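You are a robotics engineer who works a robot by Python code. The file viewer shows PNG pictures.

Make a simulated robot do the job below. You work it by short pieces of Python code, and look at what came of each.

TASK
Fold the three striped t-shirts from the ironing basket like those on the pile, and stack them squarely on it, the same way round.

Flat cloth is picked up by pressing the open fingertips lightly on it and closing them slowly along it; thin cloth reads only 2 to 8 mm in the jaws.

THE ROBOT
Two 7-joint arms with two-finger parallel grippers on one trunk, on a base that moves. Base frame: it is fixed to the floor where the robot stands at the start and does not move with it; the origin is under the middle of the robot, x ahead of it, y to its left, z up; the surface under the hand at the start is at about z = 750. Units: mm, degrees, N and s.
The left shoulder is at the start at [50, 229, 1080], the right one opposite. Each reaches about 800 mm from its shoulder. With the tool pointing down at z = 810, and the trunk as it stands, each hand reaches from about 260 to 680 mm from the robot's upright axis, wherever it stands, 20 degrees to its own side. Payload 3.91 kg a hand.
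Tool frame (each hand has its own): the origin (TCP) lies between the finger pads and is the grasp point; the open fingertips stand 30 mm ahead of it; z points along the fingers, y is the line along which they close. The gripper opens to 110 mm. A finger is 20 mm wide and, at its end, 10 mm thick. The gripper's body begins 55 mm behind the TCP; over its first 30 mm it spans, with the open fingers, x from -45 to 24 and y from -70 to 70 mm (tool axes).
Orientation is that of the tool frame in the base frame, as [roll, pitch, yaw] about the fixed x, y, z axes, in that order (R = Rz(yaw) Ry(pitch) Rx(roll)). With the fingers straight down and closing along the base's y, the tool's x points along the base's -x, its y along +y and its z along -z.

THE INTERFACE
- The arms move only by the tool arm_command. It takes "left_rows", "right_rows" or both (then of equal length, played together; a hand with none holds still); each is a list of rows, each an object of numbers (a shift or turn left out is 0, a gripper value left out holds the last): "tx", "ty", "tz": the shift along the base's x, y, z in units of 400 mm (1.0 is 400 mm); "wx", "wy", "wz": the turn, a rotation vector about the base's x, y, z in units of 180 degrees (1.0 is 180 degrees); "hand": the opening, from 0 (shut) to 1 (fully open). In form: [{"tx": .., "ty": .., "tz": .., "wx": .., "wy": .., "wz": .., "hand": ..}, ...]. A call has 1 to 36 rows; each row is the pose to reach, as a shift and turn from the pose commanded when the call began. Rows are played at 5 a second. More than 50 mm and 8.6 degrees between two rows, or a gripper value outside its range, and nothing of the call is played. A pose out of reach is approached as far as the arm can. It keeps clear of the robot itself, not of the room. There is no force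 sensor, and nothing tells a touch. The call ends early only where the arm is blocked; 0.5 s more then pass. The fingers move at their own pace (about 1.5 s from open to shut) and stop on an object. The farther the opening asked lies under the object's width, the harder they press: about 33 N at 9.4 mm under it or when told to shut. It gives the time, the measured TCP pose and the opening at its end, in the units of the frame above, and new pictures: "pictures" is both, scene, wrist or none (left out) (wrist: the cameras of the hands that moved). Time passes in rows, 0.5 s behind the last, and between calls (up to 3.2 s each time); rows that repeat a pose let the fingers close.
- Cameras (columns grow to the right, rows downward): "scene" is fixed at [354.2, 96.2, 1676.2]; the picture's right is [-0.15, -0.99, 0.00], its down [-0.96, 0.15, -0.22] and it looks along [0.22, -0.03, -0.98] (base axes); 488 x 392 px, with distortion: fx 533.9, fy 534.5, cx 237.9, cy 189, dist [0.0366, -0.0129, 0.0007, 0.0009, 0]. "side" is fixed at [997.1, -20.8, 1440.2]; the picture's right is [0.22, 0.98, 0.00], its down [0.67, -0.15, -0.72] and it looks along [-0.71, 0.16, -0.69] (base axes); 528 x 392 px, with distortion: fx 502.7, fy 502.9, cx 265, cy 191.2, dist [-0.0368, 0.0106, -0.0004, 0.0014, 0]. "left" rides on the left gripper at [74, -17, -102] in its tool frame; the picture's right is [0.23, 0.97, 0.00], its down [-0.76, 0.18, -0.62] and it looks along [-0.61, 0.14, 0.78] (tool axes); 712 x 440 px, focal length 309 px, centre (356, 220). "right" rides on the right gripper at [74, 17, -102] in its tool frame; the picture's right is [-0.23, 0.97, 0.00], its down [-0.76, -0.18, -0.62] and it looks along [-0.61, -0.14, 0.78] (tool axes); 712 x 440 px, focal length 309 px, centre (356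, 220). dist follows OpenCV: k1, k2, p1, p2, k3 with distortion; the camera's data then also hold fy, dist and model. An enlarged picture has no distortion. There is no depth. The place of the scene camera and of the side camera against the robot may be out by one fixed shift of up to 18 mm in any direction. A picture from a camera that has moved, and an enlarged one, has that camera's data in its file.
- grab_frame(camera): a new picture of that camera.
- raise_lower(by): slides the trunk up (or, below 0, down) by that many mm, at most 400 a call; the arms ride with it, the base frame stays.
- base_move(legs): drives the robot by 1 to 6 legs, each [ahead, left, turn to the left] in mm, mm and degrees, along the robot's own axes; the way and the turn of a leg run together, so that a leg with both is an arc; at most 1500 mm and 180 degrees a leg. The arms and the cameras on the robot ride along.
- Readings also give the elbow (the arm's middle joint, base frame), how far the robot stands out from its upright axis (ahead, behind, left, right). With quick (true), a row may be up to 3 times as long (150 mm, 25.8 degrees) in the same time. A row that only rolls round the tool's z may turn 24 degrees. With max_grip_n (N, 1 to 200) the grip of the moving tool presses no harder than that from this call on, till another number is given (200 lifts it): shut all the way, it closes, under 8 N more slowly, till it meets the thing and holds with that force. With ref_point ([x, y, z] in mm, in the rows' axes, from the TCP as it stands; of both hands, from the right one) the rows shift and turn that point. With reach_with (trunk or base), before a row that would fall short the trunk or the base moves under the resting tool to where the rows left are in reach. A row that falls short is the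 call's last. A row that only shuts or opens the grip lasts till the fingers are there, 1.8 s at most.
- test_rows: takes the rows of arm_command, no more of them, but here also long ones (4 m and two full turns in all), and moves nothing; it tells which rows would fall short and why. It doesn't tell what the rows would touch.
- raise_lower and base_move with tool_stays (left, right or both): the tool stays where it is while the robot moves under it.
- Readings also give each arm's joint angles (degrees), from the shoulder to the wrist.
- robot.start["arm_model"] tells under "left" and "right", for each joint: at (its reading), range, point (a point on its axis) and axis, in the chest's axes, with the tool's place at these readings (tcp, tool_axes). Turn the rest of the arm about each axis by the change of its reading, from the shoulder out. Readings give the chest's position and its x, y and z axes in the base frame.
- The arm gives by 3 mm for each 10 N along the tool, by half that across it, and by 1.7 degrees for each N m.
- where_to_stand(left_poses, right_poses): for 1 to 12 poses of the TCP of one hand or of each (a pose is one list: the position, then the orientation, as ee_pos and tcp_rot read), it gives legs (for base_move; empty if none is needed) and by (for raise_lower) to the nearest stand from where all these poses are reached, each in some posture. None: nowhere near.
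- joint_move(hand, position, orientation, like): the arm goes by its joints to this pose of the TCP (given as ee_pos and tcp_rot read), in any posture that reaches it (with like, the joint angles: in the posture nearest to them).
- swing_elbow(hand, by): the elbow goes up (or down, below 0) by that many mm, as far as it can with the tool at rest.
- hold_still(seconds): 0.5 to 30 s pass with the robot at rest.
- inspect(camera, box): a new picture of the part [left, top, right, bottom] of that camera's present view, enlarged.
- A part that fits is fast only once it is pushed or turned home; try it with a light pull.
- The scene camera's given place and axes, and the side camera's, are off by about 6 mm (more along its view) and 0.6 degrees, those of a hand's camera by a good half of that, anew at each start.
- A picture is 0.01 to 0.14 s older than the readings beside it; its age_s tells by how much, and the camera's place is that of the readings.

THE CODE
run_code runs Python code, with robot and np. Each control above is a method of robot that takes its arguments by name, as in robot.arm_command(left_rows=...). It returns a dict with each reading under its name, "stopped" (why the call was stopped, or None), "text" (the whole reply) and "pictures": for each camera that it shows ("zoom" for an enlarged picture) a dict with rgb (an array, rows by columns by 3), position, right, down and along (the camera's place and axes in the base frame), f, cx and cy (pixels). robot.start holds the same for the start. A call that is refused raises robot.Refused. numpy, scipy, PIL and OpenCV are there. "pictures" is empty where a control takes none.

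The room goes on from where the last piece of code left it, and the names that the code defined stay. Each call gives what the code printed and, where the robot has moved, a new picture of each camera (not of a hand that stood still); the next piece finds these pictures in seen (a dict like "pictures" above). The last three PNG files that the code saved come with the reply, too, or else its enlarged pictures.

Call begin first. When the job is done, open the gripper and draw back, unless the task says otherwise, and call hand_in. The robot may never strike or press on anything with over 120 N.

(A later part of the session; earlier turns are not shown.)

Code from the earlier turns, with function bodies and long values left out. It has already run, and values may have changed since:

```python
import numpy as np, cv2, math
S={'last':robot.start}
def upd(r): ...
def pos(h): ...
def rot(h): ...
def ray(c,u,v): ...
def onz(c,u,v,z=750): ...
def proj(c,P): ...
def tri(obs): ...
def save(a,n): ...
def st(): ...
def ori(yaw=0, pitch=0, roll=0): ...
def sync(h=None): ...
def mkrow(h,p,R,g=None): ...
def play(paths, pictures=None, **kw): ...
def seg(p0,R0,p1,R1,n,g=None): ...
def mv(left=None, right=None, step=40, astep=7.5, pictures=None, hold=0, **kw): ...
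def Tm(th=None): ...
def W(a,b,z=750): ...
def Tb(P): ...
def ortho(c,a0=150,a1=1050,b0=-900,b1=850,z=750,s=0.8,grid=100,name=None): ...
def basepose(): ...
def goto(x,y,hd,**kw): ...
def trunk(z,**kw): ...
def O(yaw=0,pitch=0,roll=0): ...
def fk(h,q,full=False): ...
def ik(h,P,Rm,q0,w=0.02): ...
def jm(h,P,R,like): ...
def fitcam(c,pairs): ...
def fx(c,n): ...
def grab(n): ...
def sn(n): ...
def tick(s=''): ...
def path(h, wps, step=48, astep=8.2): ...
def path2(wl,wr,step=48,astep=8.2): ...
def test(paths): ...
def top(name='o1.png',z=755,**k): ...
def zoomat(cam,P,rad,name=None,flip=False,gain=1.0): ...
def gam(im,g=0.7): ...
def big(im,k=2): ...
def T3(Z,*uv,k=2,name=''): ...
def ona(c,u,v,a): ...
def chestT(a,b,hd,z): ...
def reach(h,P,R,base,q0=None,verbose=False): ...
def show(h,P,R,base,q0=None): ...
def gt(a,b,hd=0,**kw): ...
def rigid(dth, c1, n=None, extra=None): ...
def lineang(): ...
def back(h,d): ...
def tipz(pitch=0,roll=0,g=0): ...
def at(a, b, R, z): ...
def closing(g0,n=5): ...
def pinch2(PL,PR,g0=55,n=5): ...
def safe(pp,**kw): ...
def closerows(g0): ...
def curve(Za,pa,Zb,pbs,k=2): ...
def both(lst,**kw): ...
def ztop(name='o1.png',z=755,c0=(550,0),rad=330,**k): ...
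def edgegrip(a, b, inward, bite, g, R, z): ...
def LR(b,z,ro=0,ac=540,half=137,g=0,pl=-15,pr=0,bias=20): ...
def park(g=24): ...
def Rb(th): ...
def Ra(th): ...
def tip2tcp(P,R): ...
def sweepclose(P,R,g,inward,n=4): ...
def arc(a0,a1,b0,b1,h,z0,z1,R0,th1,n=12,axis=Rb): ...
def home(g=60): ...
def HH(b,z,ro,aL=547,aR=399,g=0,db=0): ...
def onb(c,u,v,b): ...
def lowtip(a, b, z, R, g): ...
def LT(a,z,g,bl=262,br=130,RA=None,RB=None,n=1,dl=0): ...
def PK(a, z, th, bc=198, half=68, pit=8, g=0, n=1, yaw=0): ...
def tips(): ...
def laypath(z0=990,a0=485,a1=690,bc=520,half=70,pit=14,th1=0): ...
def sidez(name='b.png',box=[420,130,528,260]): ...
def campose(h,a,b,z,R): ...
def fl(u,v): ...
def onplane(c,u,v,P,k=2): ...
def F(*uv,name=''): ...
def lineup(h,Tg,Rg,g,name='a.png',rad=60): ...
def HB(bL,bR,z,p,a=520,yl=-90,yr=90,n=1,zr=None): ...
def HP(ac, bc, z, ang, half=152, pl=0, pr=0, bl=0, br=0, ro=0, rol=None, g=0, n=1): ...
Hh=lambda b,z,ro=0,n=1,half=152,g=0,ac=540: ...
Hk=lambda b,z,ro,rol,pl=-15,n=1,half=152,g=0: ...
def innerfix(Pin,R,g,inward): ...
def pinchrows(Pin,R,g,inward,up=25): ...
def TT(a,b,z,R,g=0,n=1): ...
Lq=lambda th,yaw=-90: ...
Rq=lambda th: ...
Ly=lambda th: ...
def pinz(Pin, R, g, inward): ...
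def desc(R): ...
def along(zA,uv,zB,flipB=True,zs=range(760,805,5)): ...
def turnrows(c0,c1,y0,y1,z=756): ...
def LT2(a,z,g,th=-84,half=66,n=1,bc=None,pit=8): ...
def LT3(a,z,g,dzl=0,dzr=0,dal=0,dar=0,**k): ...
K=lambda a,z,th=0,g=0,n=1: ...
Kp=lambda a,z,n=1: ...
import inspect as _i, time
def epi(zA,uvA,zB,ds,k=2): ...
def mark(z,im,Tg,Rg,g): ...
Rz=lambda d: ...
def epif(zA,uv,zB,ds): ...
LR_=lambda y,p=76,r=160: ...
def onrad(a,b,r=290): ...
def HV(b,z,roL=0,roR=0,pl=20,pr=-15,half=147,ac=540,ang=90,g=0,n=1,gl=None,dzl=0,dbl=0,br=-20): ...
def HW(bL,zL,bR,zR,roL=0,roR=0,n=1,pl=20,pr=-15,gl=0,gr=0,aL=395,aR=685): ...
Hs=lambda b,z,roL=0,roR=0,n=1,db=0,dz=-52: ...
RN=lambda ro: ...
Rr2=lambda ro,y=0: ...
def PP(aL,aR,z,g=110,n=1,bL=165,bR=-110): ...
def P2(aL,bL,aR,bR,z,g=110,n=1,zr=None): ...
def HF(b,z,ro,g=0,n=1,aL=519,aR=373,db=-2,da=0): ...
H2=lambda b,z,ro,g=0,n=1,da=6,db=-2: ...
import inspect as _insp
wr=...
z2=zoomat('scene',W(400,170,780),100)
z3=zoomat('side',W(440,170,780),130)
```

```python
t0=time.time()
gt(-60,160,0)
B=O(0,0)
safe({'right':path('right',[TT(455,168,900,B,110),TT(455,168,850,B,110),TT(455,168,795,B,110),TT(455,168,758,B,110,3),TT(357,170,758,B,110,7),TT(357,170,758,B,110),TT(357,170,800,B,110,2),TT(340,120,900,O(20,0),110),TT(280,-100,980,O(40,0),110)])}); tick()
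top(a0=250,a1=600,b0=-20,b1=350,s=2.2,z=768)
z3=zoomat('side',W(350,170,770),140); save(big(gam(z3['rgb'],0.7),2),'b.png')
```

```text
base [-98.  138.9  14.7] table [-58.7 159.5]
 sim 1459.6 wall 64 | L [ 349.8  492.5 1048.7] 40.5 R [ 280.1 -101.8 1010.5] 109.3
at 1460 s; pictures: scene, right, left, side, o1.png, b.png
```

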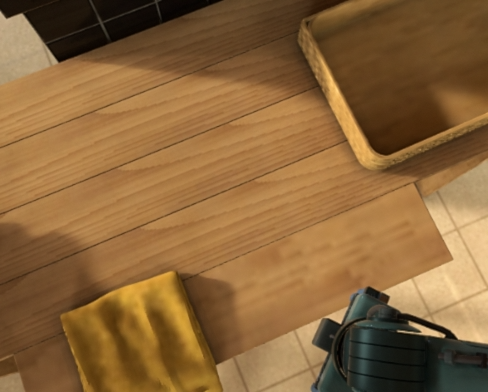

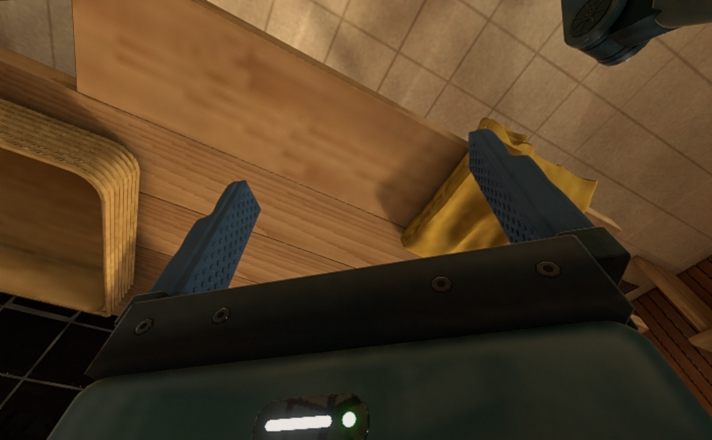

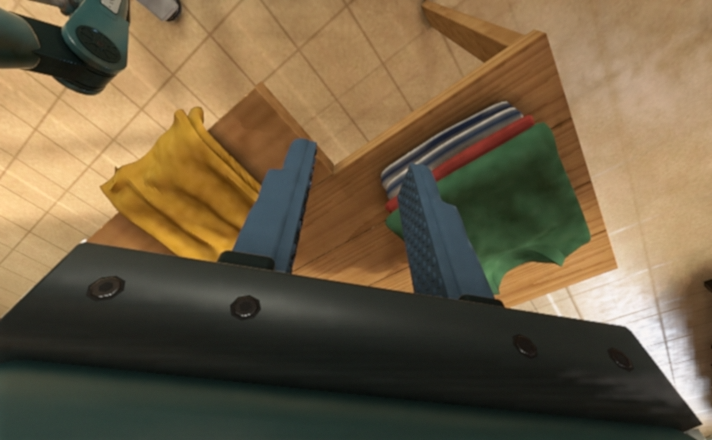

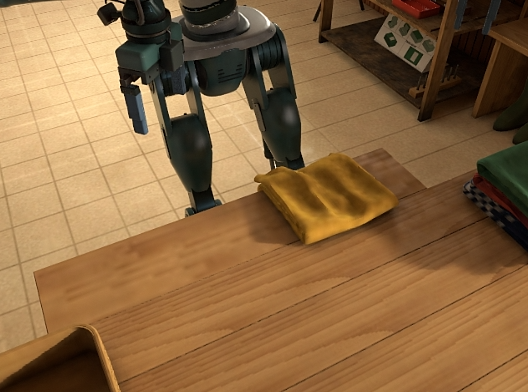

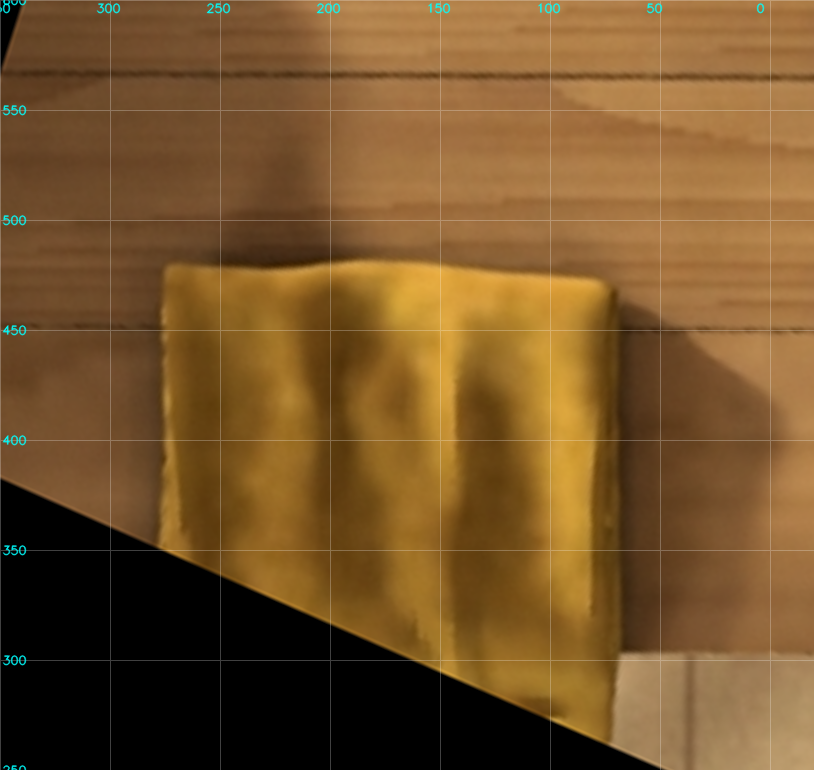

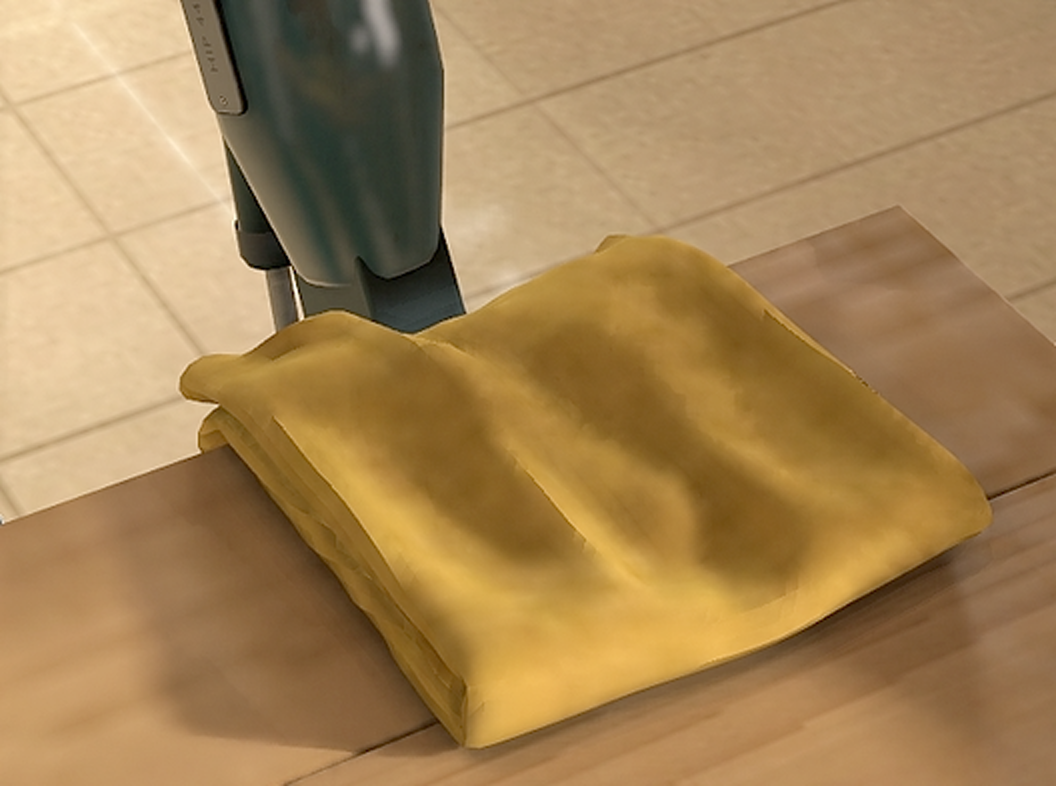

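```python
t0=time.time()
pp=both([(TT(330,400,1000,O(-70,0),110),TT(300,-60,1000,O(70,0),110))]); safe(pp)
gt(-168,150,0); trunk(1175)
BC=172
pp=both([LT2(215,900,110,-20,110),LT2(215,800,110,-50,90),LT2(212,715,110,-70,75)])
safe(pp); print(tips()); tick(); st()
cl=grab('left'); cr=grab('right')
save(np.vstack([gam(cl['rgb']),gam(cr['rgb'])]),'a.png')
```

```text
base [-202.3  104.5   15.4] table [-168.4  153.3]
(array([229.5, 246.2, 766.5]), array([232.4,  96. , 763.5]))
 sim 1467.2 wall 11 | L [201.7 250.3 776.8] 109.9 R [204.5  91.7 773.7] 109.3
clock 1467.2
left_ee_pos [130.0, 294.0, 776.8]
left_tcp_rot [110.1, 3.1, 97.6]
left_opening 109.9
left_joint angles [48.0, 33.1, -119.4, 111.1, -38.8, -85.0, 28.9]
left_elbow [-66.7, 536.5, 990.8]
right_ee_pos [173.8, 141.5, 773.7]
right_tcp_rot [-110.0, 3.0, -67.3]
right_opening 109.3
right_joint angles [46.5, 26.4, -117.2, 107.2, -36.2, -86.8, 26.7]
right_elbow [132.7, -170.6, 971.5]
robot x, y, heading [-202.8, 104.3, 15.4]
chest position [-202.5, 102.8, 1175.1]
trunk travel left (down, up) [-395.0, 108.0]
at 1467 s; pictures: scene, right, left, side, a.png
```

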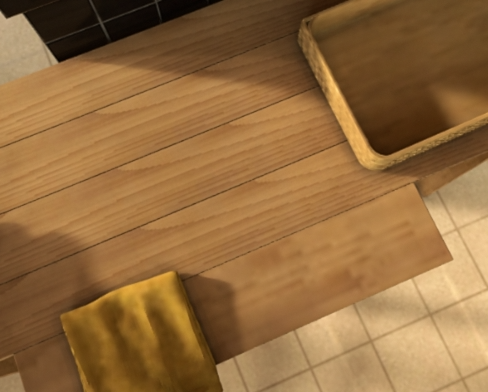

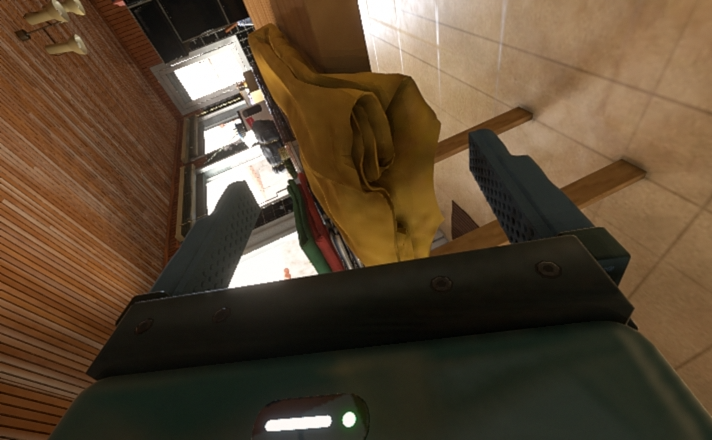

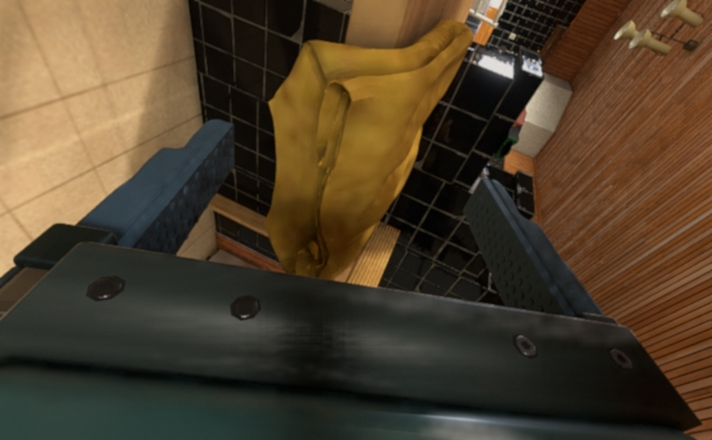

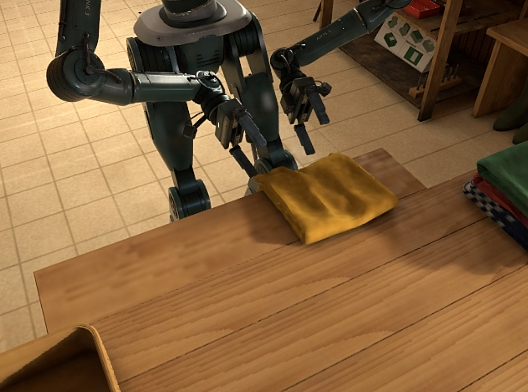

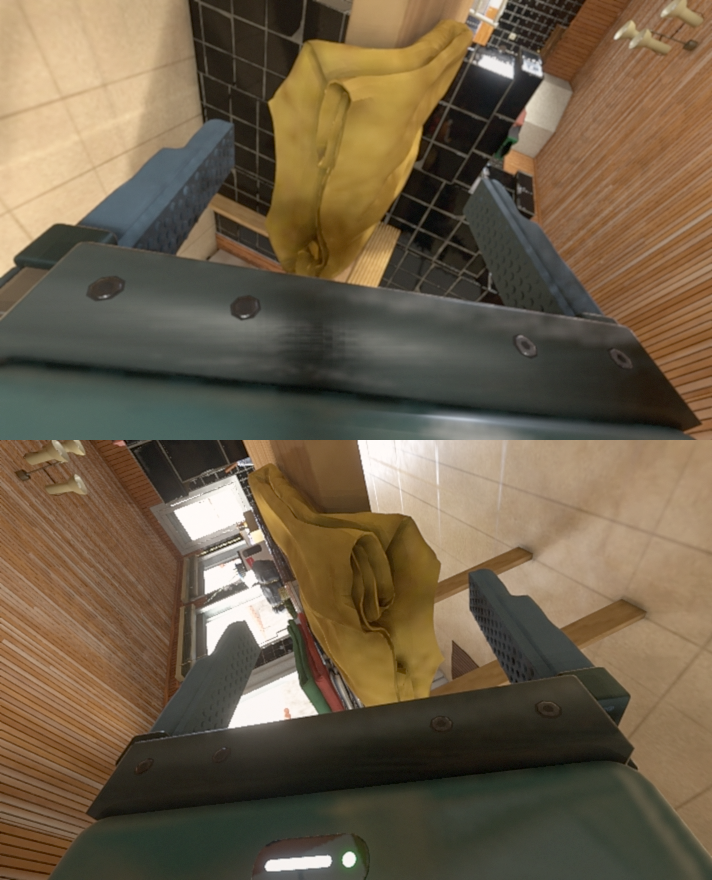

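```python
T3([cl,cr],(266,224),(440,122),k=1,name='right neck pt')
T3([cl,cr],(269,103),(443,220),k=1,name='left neck pt')
zl=robot.inspect(camera='left',box=[220,20,480,290])['pictures']['zoom']
zr=robot.inspect(camera='right',box=[240,20,500,290])['pictures']['zoom']
save(np.hstack([gam(zl['rgb']),gam(zr['rgb'])]),'a.png')
print(zl['rgb'].shape)
```

```text
right neck pt [274.  120.  690.1] [0. 0.]
left neck pt [284.3 230.5 683.6] [0.8 0.8]
(440, 712, 3)
at 1467 s; pictures: a.png
```

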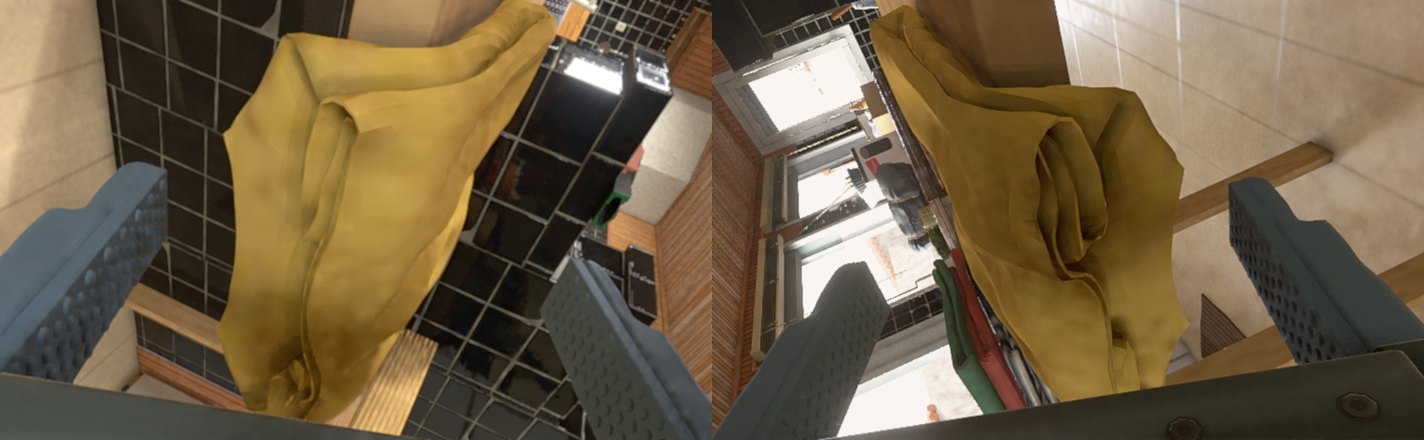

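```python
t0=time.time()
BC=173
pp=both([LT3(235,683,110,-2,3,th=-76,half=70),LT3(265,677,110,0,6,th=-82,half=68),LT3(300,676,110,0,6,half=68),LT3(326,676,110,0,6,dar=-8,half=68,n=2)])
safe(pp); print(tips())
cl=grab('left'); cr=grab('right'); save(np.vstack([gam(cl['rgb']),gam(cr['rgb'])]),'a.png')
pp=both([LT3(326,690,110,0,5,dar=-8,half=68),LT3(316,699,110,0,4,dar=-6,half=68),LT3(304,708,110,0,2,dar=-3,half=68),LT3(294,717,110,half=68),LT3(289,727,110,half=68),LT3(287,738,110,half=68,n=2)])
safe(pp); tick()
cl=grab('left'); cr=grab('right'); save(np.vstack([gam(cl['rgb']),gam(cr['rgb'])]),'b.png')
```

```text
(array([330.9, 240.2, 728.1]), array([325.3, 104.8, 735.4]))
 sim 1470.3 wall 33 | L [261.7 242.6 794.9] 109.9 R [264.6  99.6 794.2] 109.3
at 1471 s; pictures: scene, right, left, side, a.png, b.png
```

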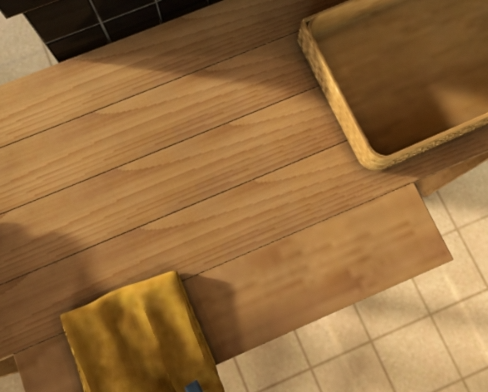

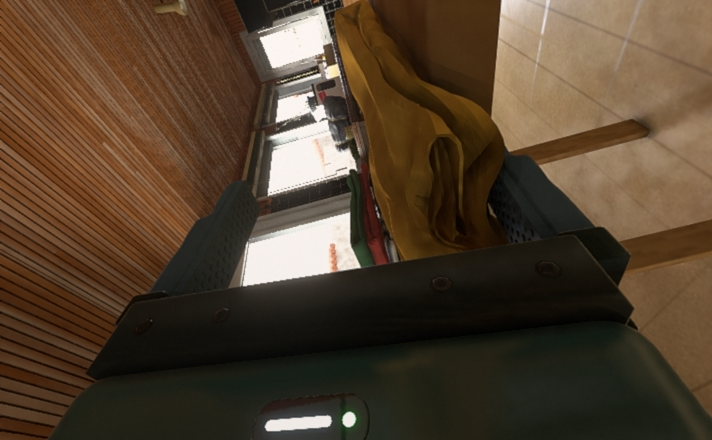

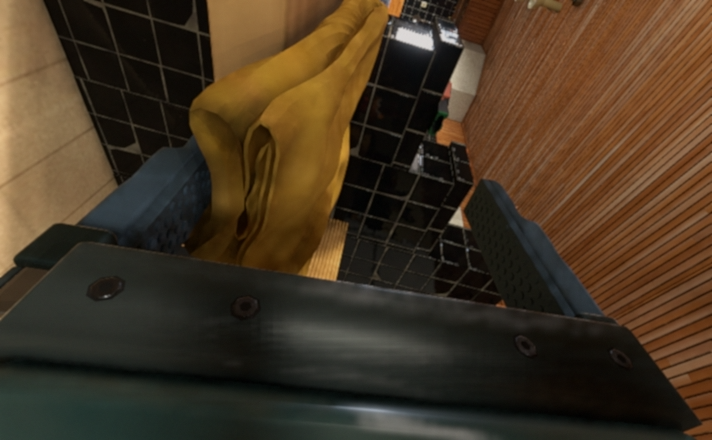

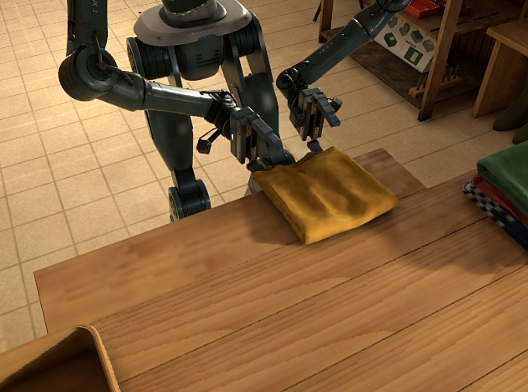

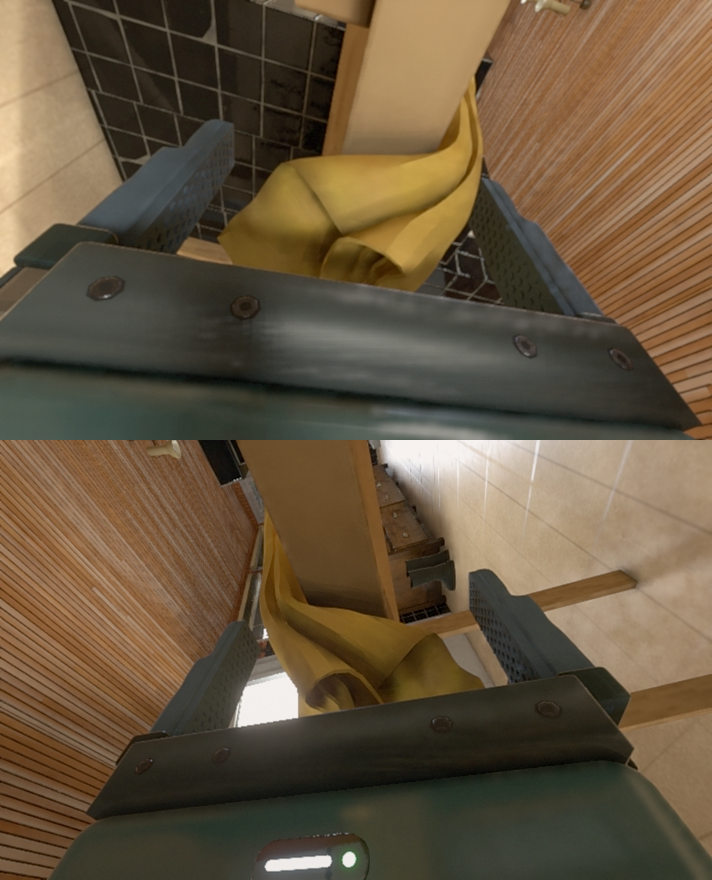

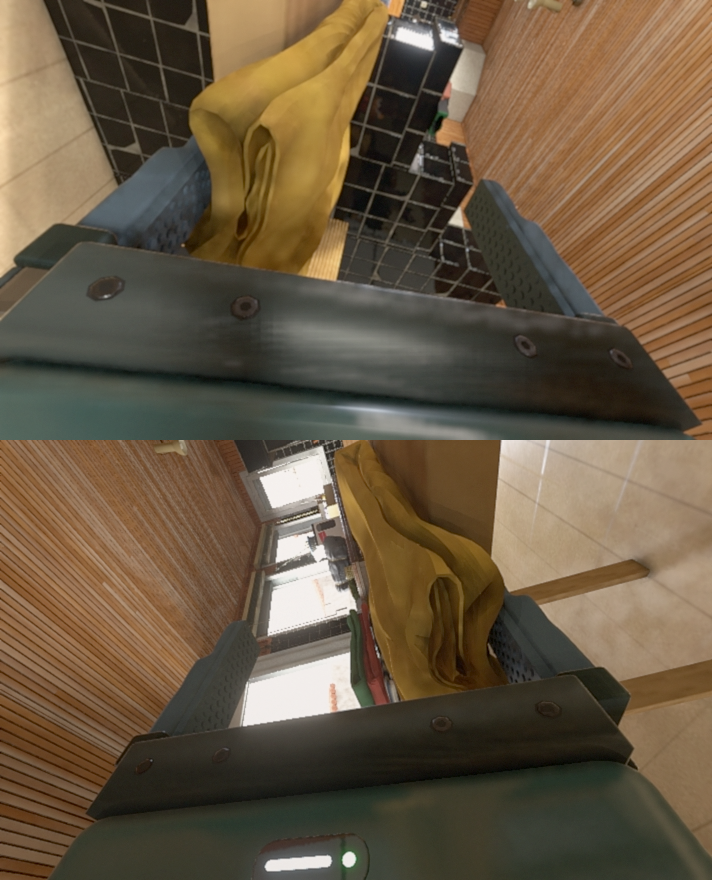

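```python
t0=time.time()
k=dict(half=68)
pp=both([LT3(286,747,110,**k),LT3(286,755,98,**k),LT3(287,758,84,**k),LT3(288,758,70,**k),LT3(289,758,56,**k),LT3(290,758,42,**k),LT3(290,758,28,**k),LT3(290,758,14,**k),LT3(290,761,0,n=3,**k)])
safe(pp)
zl=robot.inspect(camera='left',box=[220,90,480,290])['pictures']['zoom']
zr=robot.inspect(camera='right',box=[260,90,520,290])['pictures']['zoom']
save(np.vstack([gam(zl['rgb']),gam(zr['rgb'])]),'a.png')
z3=zoomat('side',W(330,170,760),150); save(big(gam(z3['rgb'],0.7),2),'b.png')
top(a0=250,a1=600,b0=-20,b1=350,s=2.2,z=768); print(tips()); tick()
```

```text
(array([289.9, 240.4, 761. ]), array([290.4, 104.6, 761.5]))
 sim 1473.0 wall 45 | L [260.3 244.4 764.1] 6.5 R [260.9 100.4 764.5] 6.8
at 1473 s; pictures: scene, right, left, side, a.png, b.png, o1.png
```

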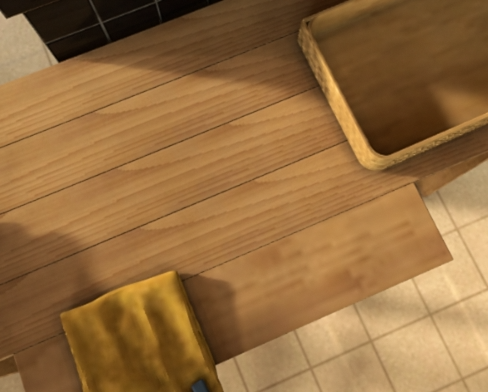

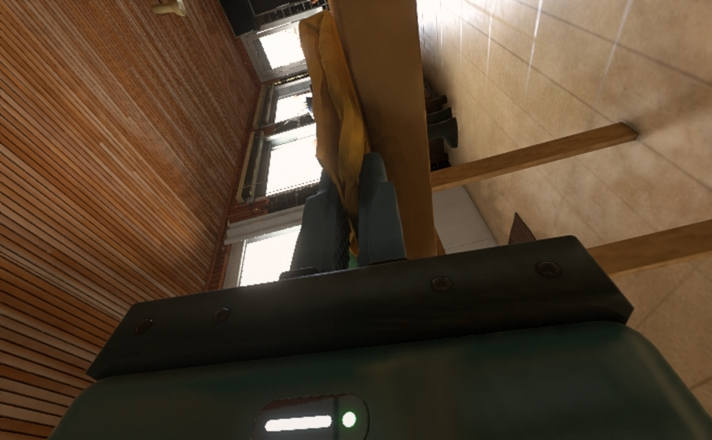

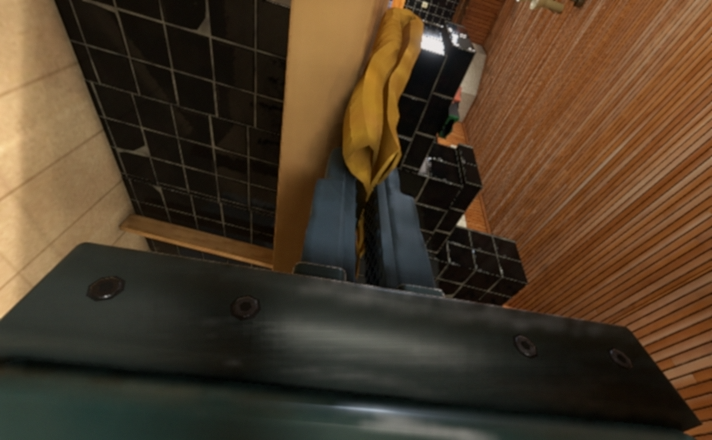

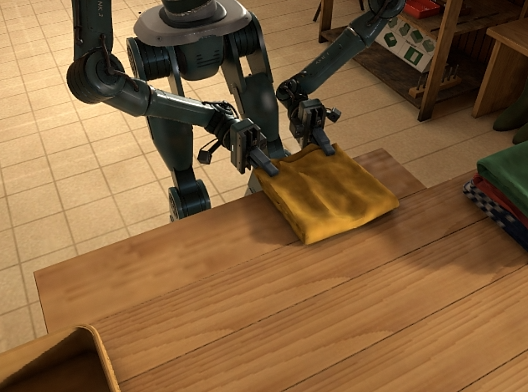

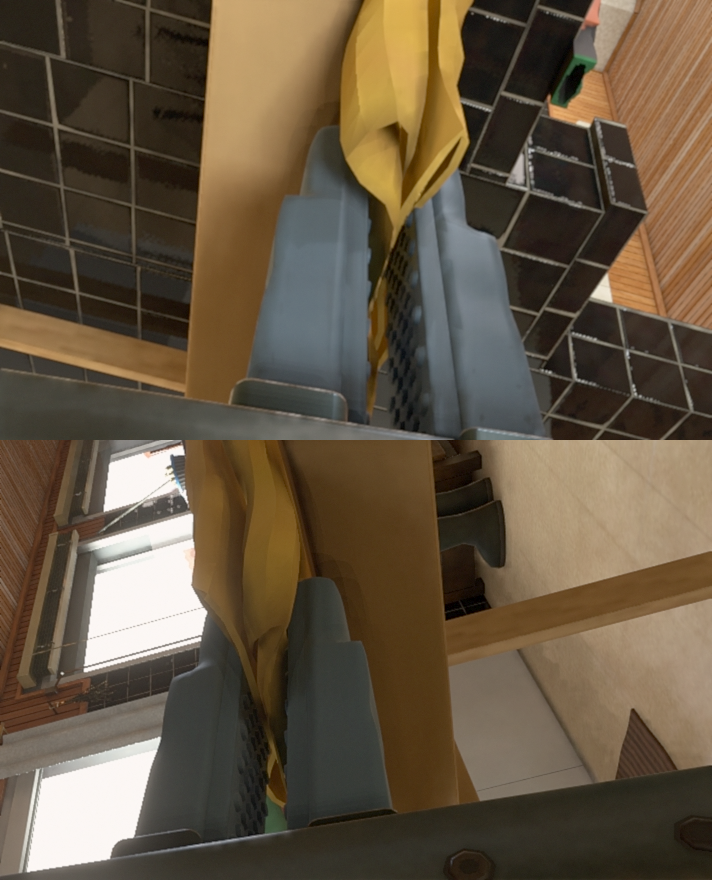

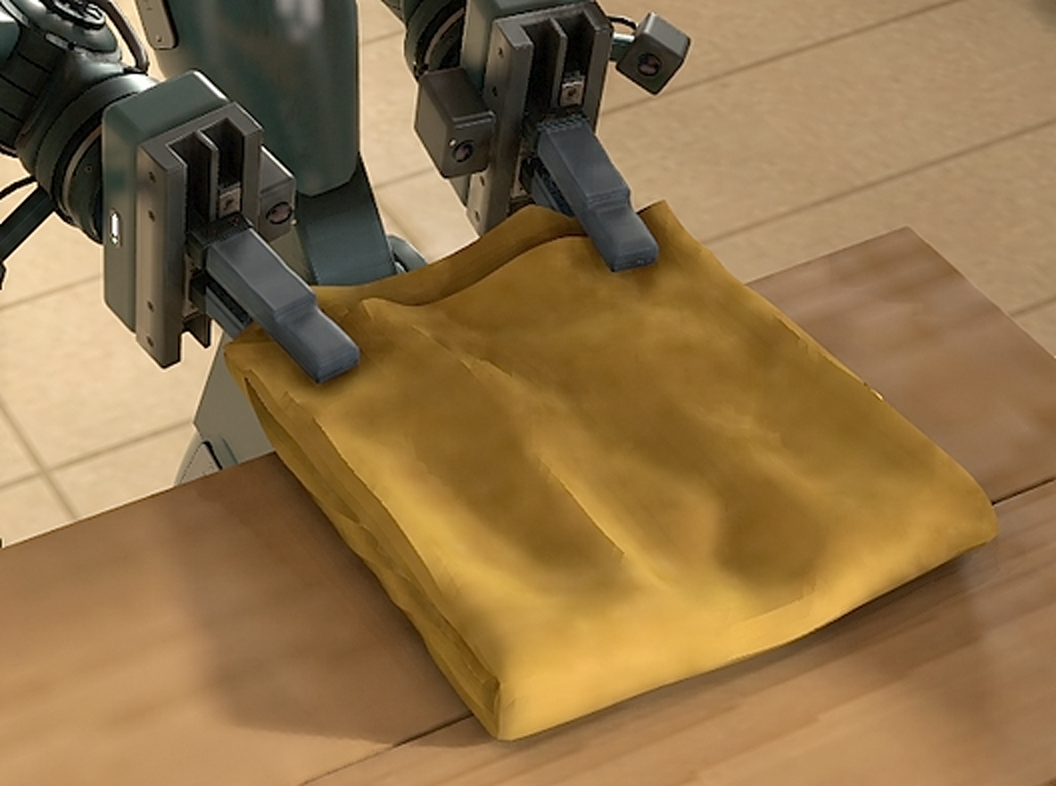

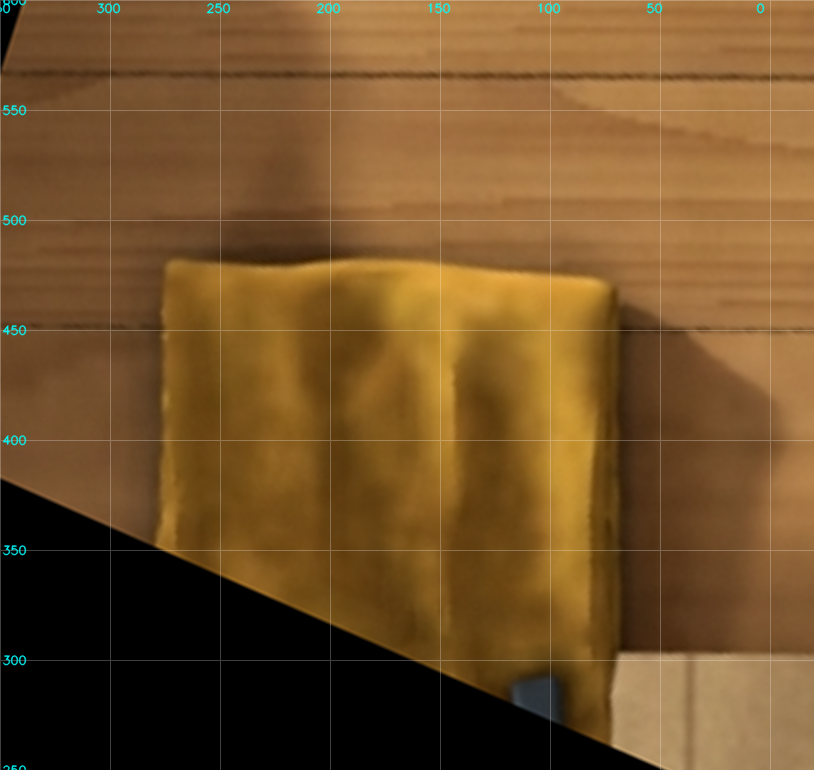

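```python
t0=time.time()
pp=both([PK(294,792,-76,172.5,68,9),PK(309,842,-60,172.5,68,10),PK(339,897,-42,172.5,68,11),PK(372,942,-25,172.5,68,12),PK(385,990,-10,175,68,12),PK(350,1040,-3,187,68,12),PK(295,1060,-3,200,68,12)])
safe(pp); print(tips()); tick()
trunk(S['last']['chest position'][2]+25); print(S['last']['chest position'])
gt(60,200,0); tick()
z3=zoomat('side',W(525,250,970),200); save(big(gam(z3['rgb'],0.7),2),'b.png')
```

```text
(array([ 292.2,  267.7, 1061. ]), array([ 295.2,  133.5, 1059.3]))
 sim 1476.6 wall 56 | L [ 290.6  273.9 1090.3] 6.4 R [ 293.4  127.3 1088.6] 6.8
[-202.9, 103.1, 1199.9]
base [  8.5 205.8  14.4] table [ 61.5 196.6]
 sim 1480.4 wall 97 | L [ 518.7  314.5 1114.8] 6.4 R [ 519.5  169.1 1112.8] 6.8
at 1481 s; pictures: scene, right, left, side, b.png
```

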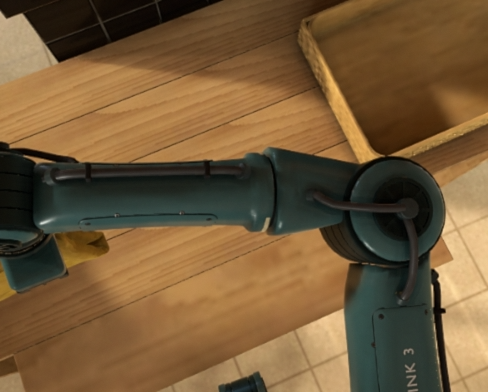

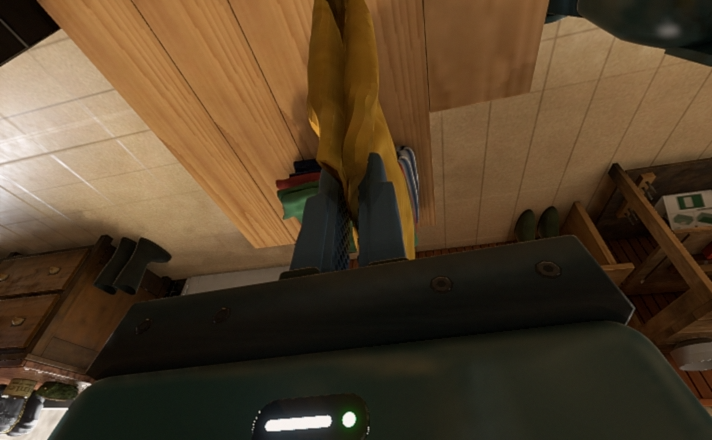

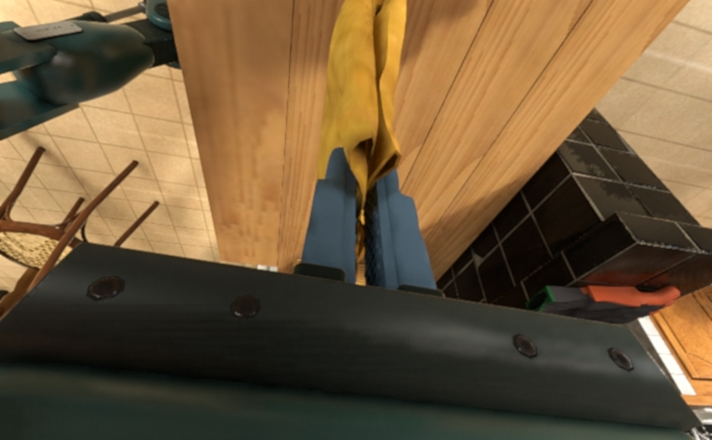

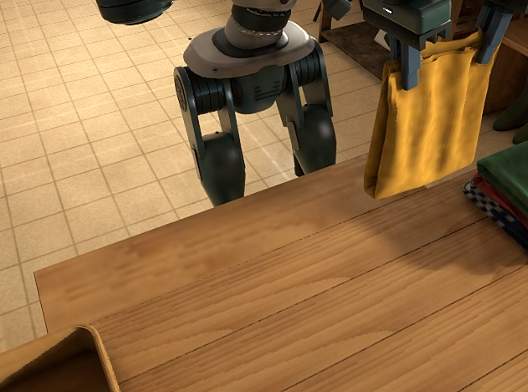

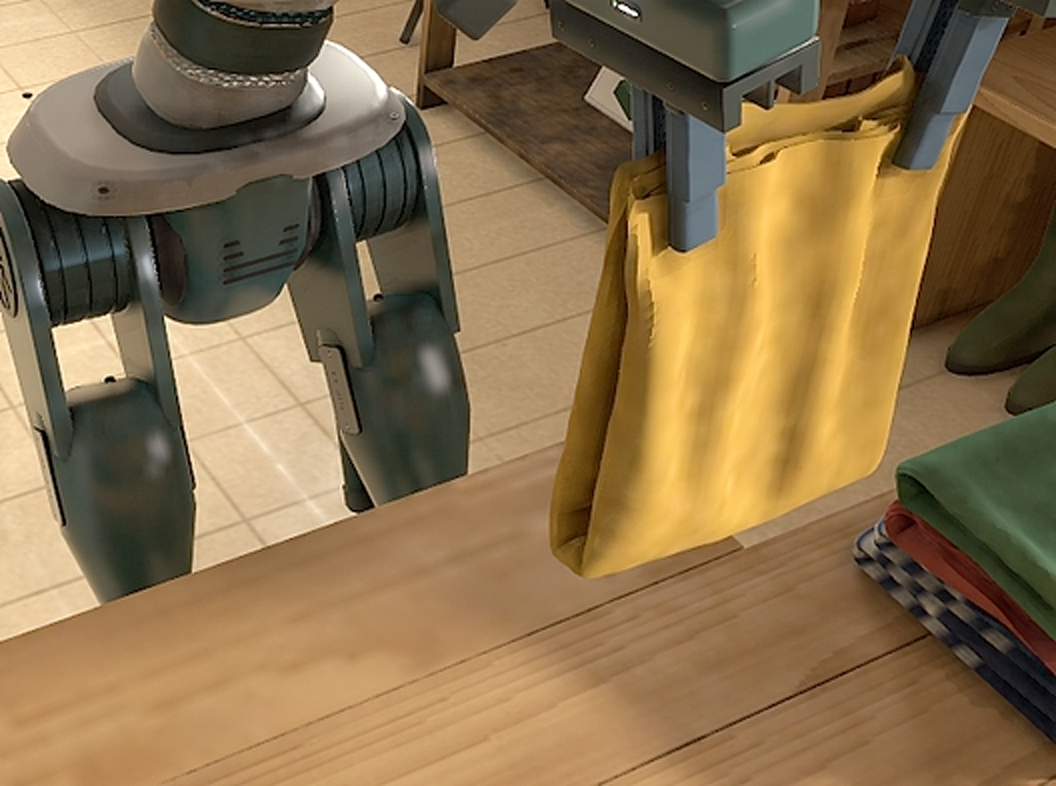

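```python
t0=time.time()
print(pos('left'),S['last']['left_opening'],S['last']['right_opening'])
assert S['last']['left_opening']>4 and S['last']['right_opening']>4
gt(85,360,7); tick()
K=lambda a,z,th=0,g=0,n=1: PK(a,z,th,522,68.5,14,g,n)
pp=both([PK(520,1080,0,492,68.5,14,n=2),K(494,1072,n=3),K(494,1052,n=4)])
safe(pp); print(tips()); tick()
z=sidez(box=[420,90,528,230])
```

```text
[ 419.6  438.  1114.8] 6.4 6.8
base [-16.6 372.2  22.1] table [ 80.3 363.8]
 sim 1483.5 wall 21 | L [ 523.1  537.  1112.7] 6.4 R [ 544.2  393.2 1111.7] 6.8
(array([ 492.3,  590.2, 1054.4]), array([ 493.8,  452.6, 1052.3]))
 sim 1486.5 wall 53 | L [ 492.4  597.6 1083.5] 6.4 R [ 493.9  445.3 1081.4] 6.8
at 1487 s; pictures: scene, right, left, side, b.png
```

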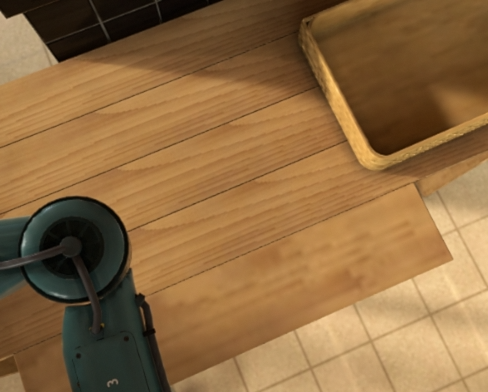

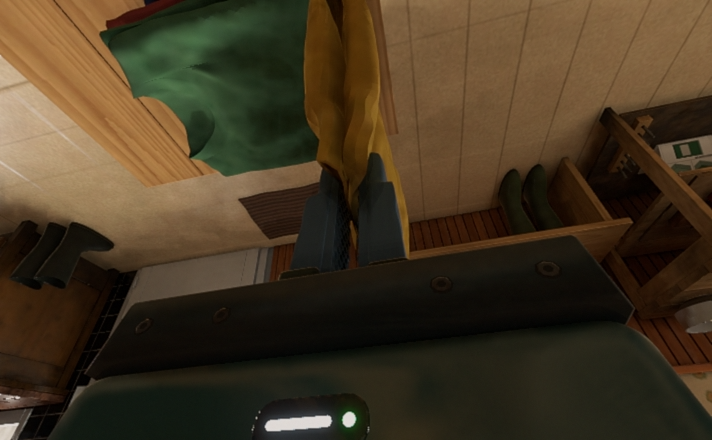

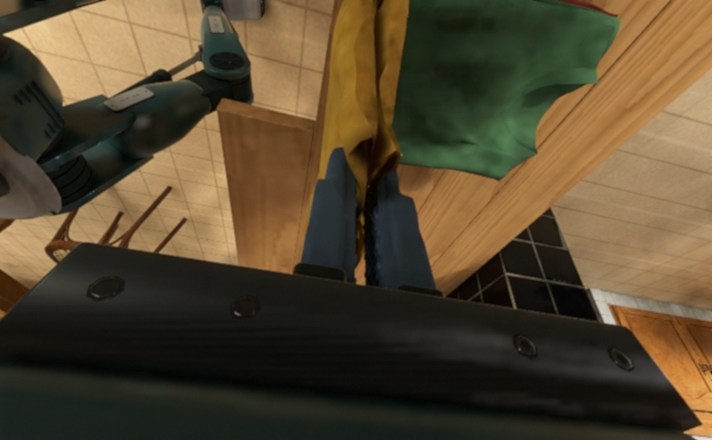

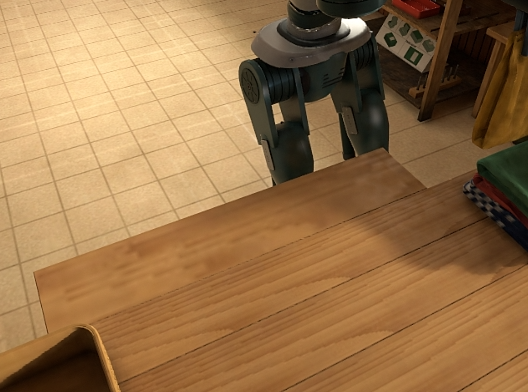

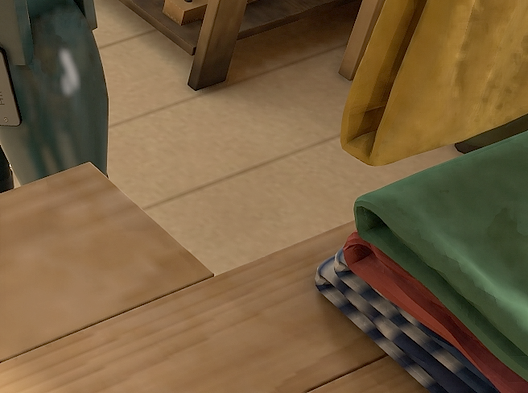

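```python
for nm,uv in [('yel bottom far',(372,166)),('yel bottom near',(341,146)),('green top near',(364,196)),('green fold',(354,208)),('green top 2',(385,212)),('red fold',(343,250)),('stripe',(314,280))]:
    print(nm,uv,[np.round(onb(z,*uv,b),0) for b in (418,426)])
```

```text
yel bottom far (372, 166) [array([511., 418., 875.]), array([506., 426., 869.])]
yel bottom near (341, 146) [array([484., 418., 874.]), array([479., 426., 867.])]
green top near (364, 196) [array([514., 418., 852.]), array([509., 426., 845.])]
green fold (354, 208) [array([510., 418., 839.]), array([505., 426., 832.])]
green top 2 (385, 212) [array([532., 418., 852.]), array([527., 426., 845.])]
red fold (343, 250) [array([514., 418., 804.]), array([509., 426., 796.])]
stripe (314, 280) [array([501., 418., 765.]), array([496., 426., 757.])]
at 1487 s; pictures: none, as the robot has not moved
```

```python
t0=time.time()
pp=both([K(502,1041,n=2),K(503,1025,n=2),K(523,1014),K(544,1002),K(569,985),K(593,965,n=2)])
safe(pp)
trunk(1145,tool_stays='both'); print(tips()); tick()
cl=grab('left'); cr=grab('right')
save(np.vstack([gam(cl['rgb']),gam(cr['rgb'])]),'a.png')
z=sidez(box=[420,90,528,230])
```

```text
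(array([594.5, 587. , 968.5]), array([592.3, 451.8, 968. ]))
 sim 1490.8 wall 115 | L [594.6 594.5 997.6] 6.4 R [592.4 444.5 997.1] 6.8
at 1491 s; pictures: scene, right, left, side, a.png, b.png
```

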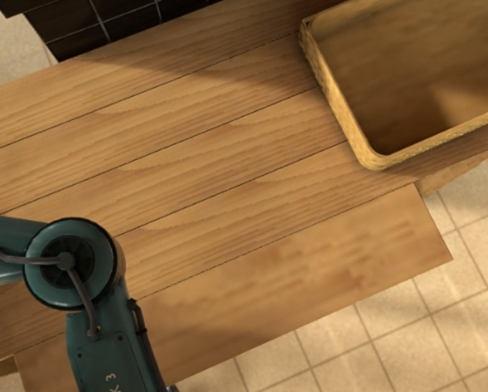

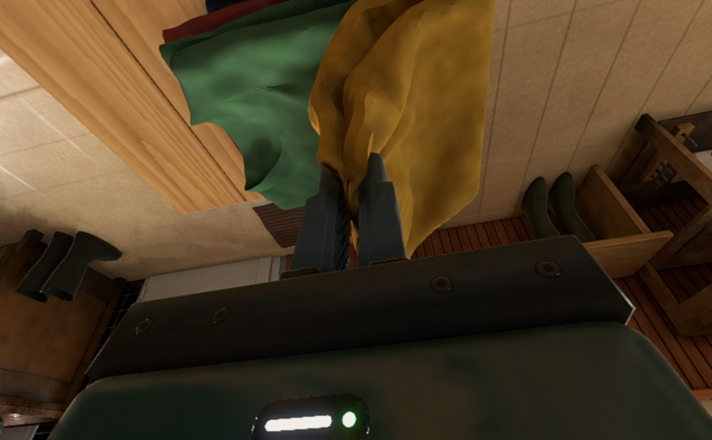

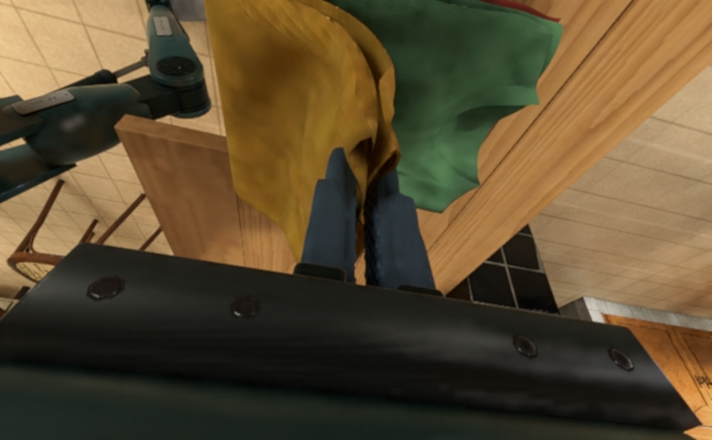

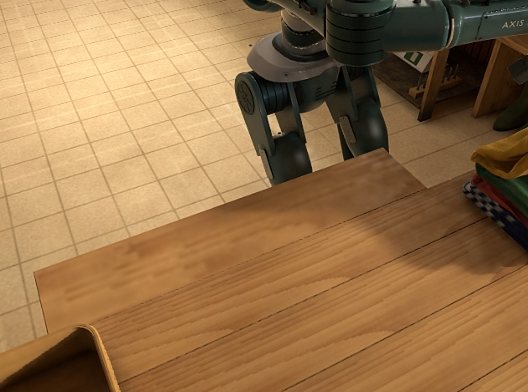

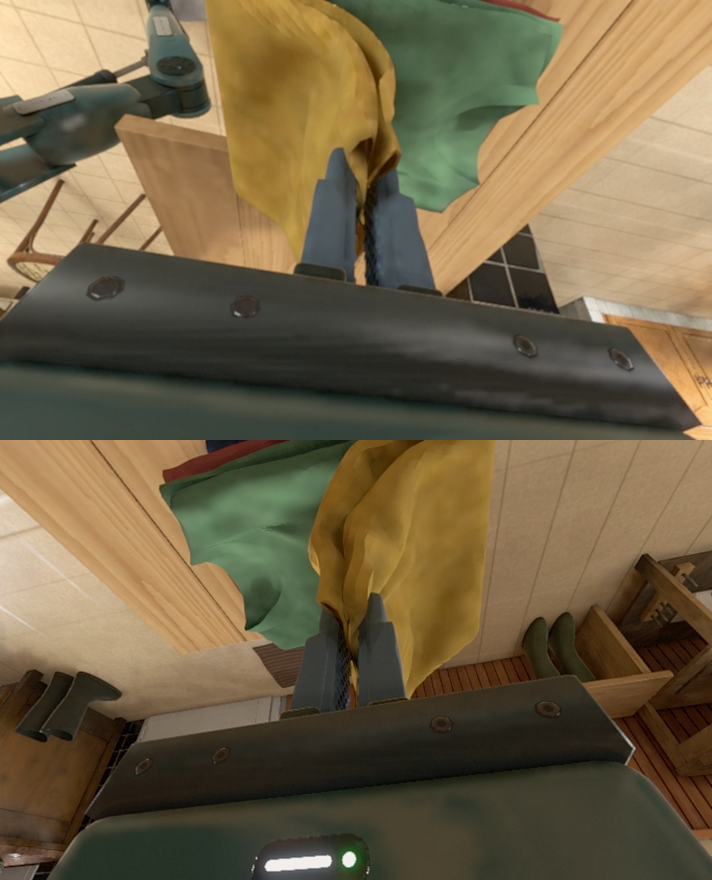

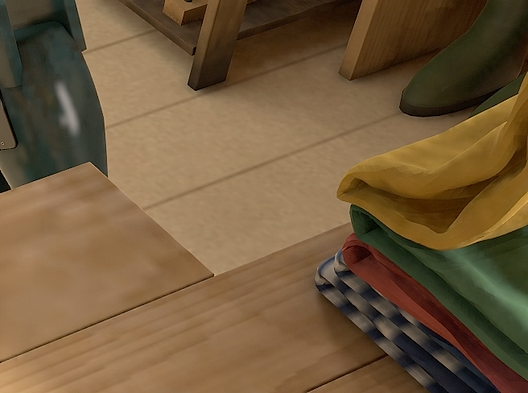

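```python
t0=time.time()
for nm,uv in [('yel fold',(336,194)),('green fold',(350,212)),('red fold',(343,250)),('stripe',(314,280))]:
    print(nm,uv,[np.round(onb(z,*uv,b),0) for b in (412,418,426)])
pp=both([K(616,947),K(637,924),K(654,901),K(665,881),K(671,865,n=2)]); safe(pp)
print(tips()); tick()
cl=grab('left'); cr=grab('right')
save(np.vstack([gam(cl['rgb']),gam(cr['rgb'])]),'a.png')
z=sidez(box=[420,90,528,230])
```

```text
yel fold (336, 194) [array([497., 412., 844.]), array([493., 418., 839.]), array([488., 426., 832.])]
green fold (350, 212) [array([512., 412., 839.]), array([508., 418., 834.]), array([503., 426., 827.])]
red fold (343, 250) [array([518., 412., 809.]), array([514., 418., 804.]), array([509., 426., 796.])]
stripe (314, 280) [array([505., 412., 771.]), array([501., 418., 765.]), array([496., 426., 757.])]
(array([670.4, 590.3, 863.6]), array([668.9, 453.1, 863.3]))
 sim 1492.7 wall 72 | L [670.3 597.5 892.7] 6.4 R [668.9 445.9 892.4] 6.8
at 1493 s; pictures: scene, right, left, side, a.png, b.png
```

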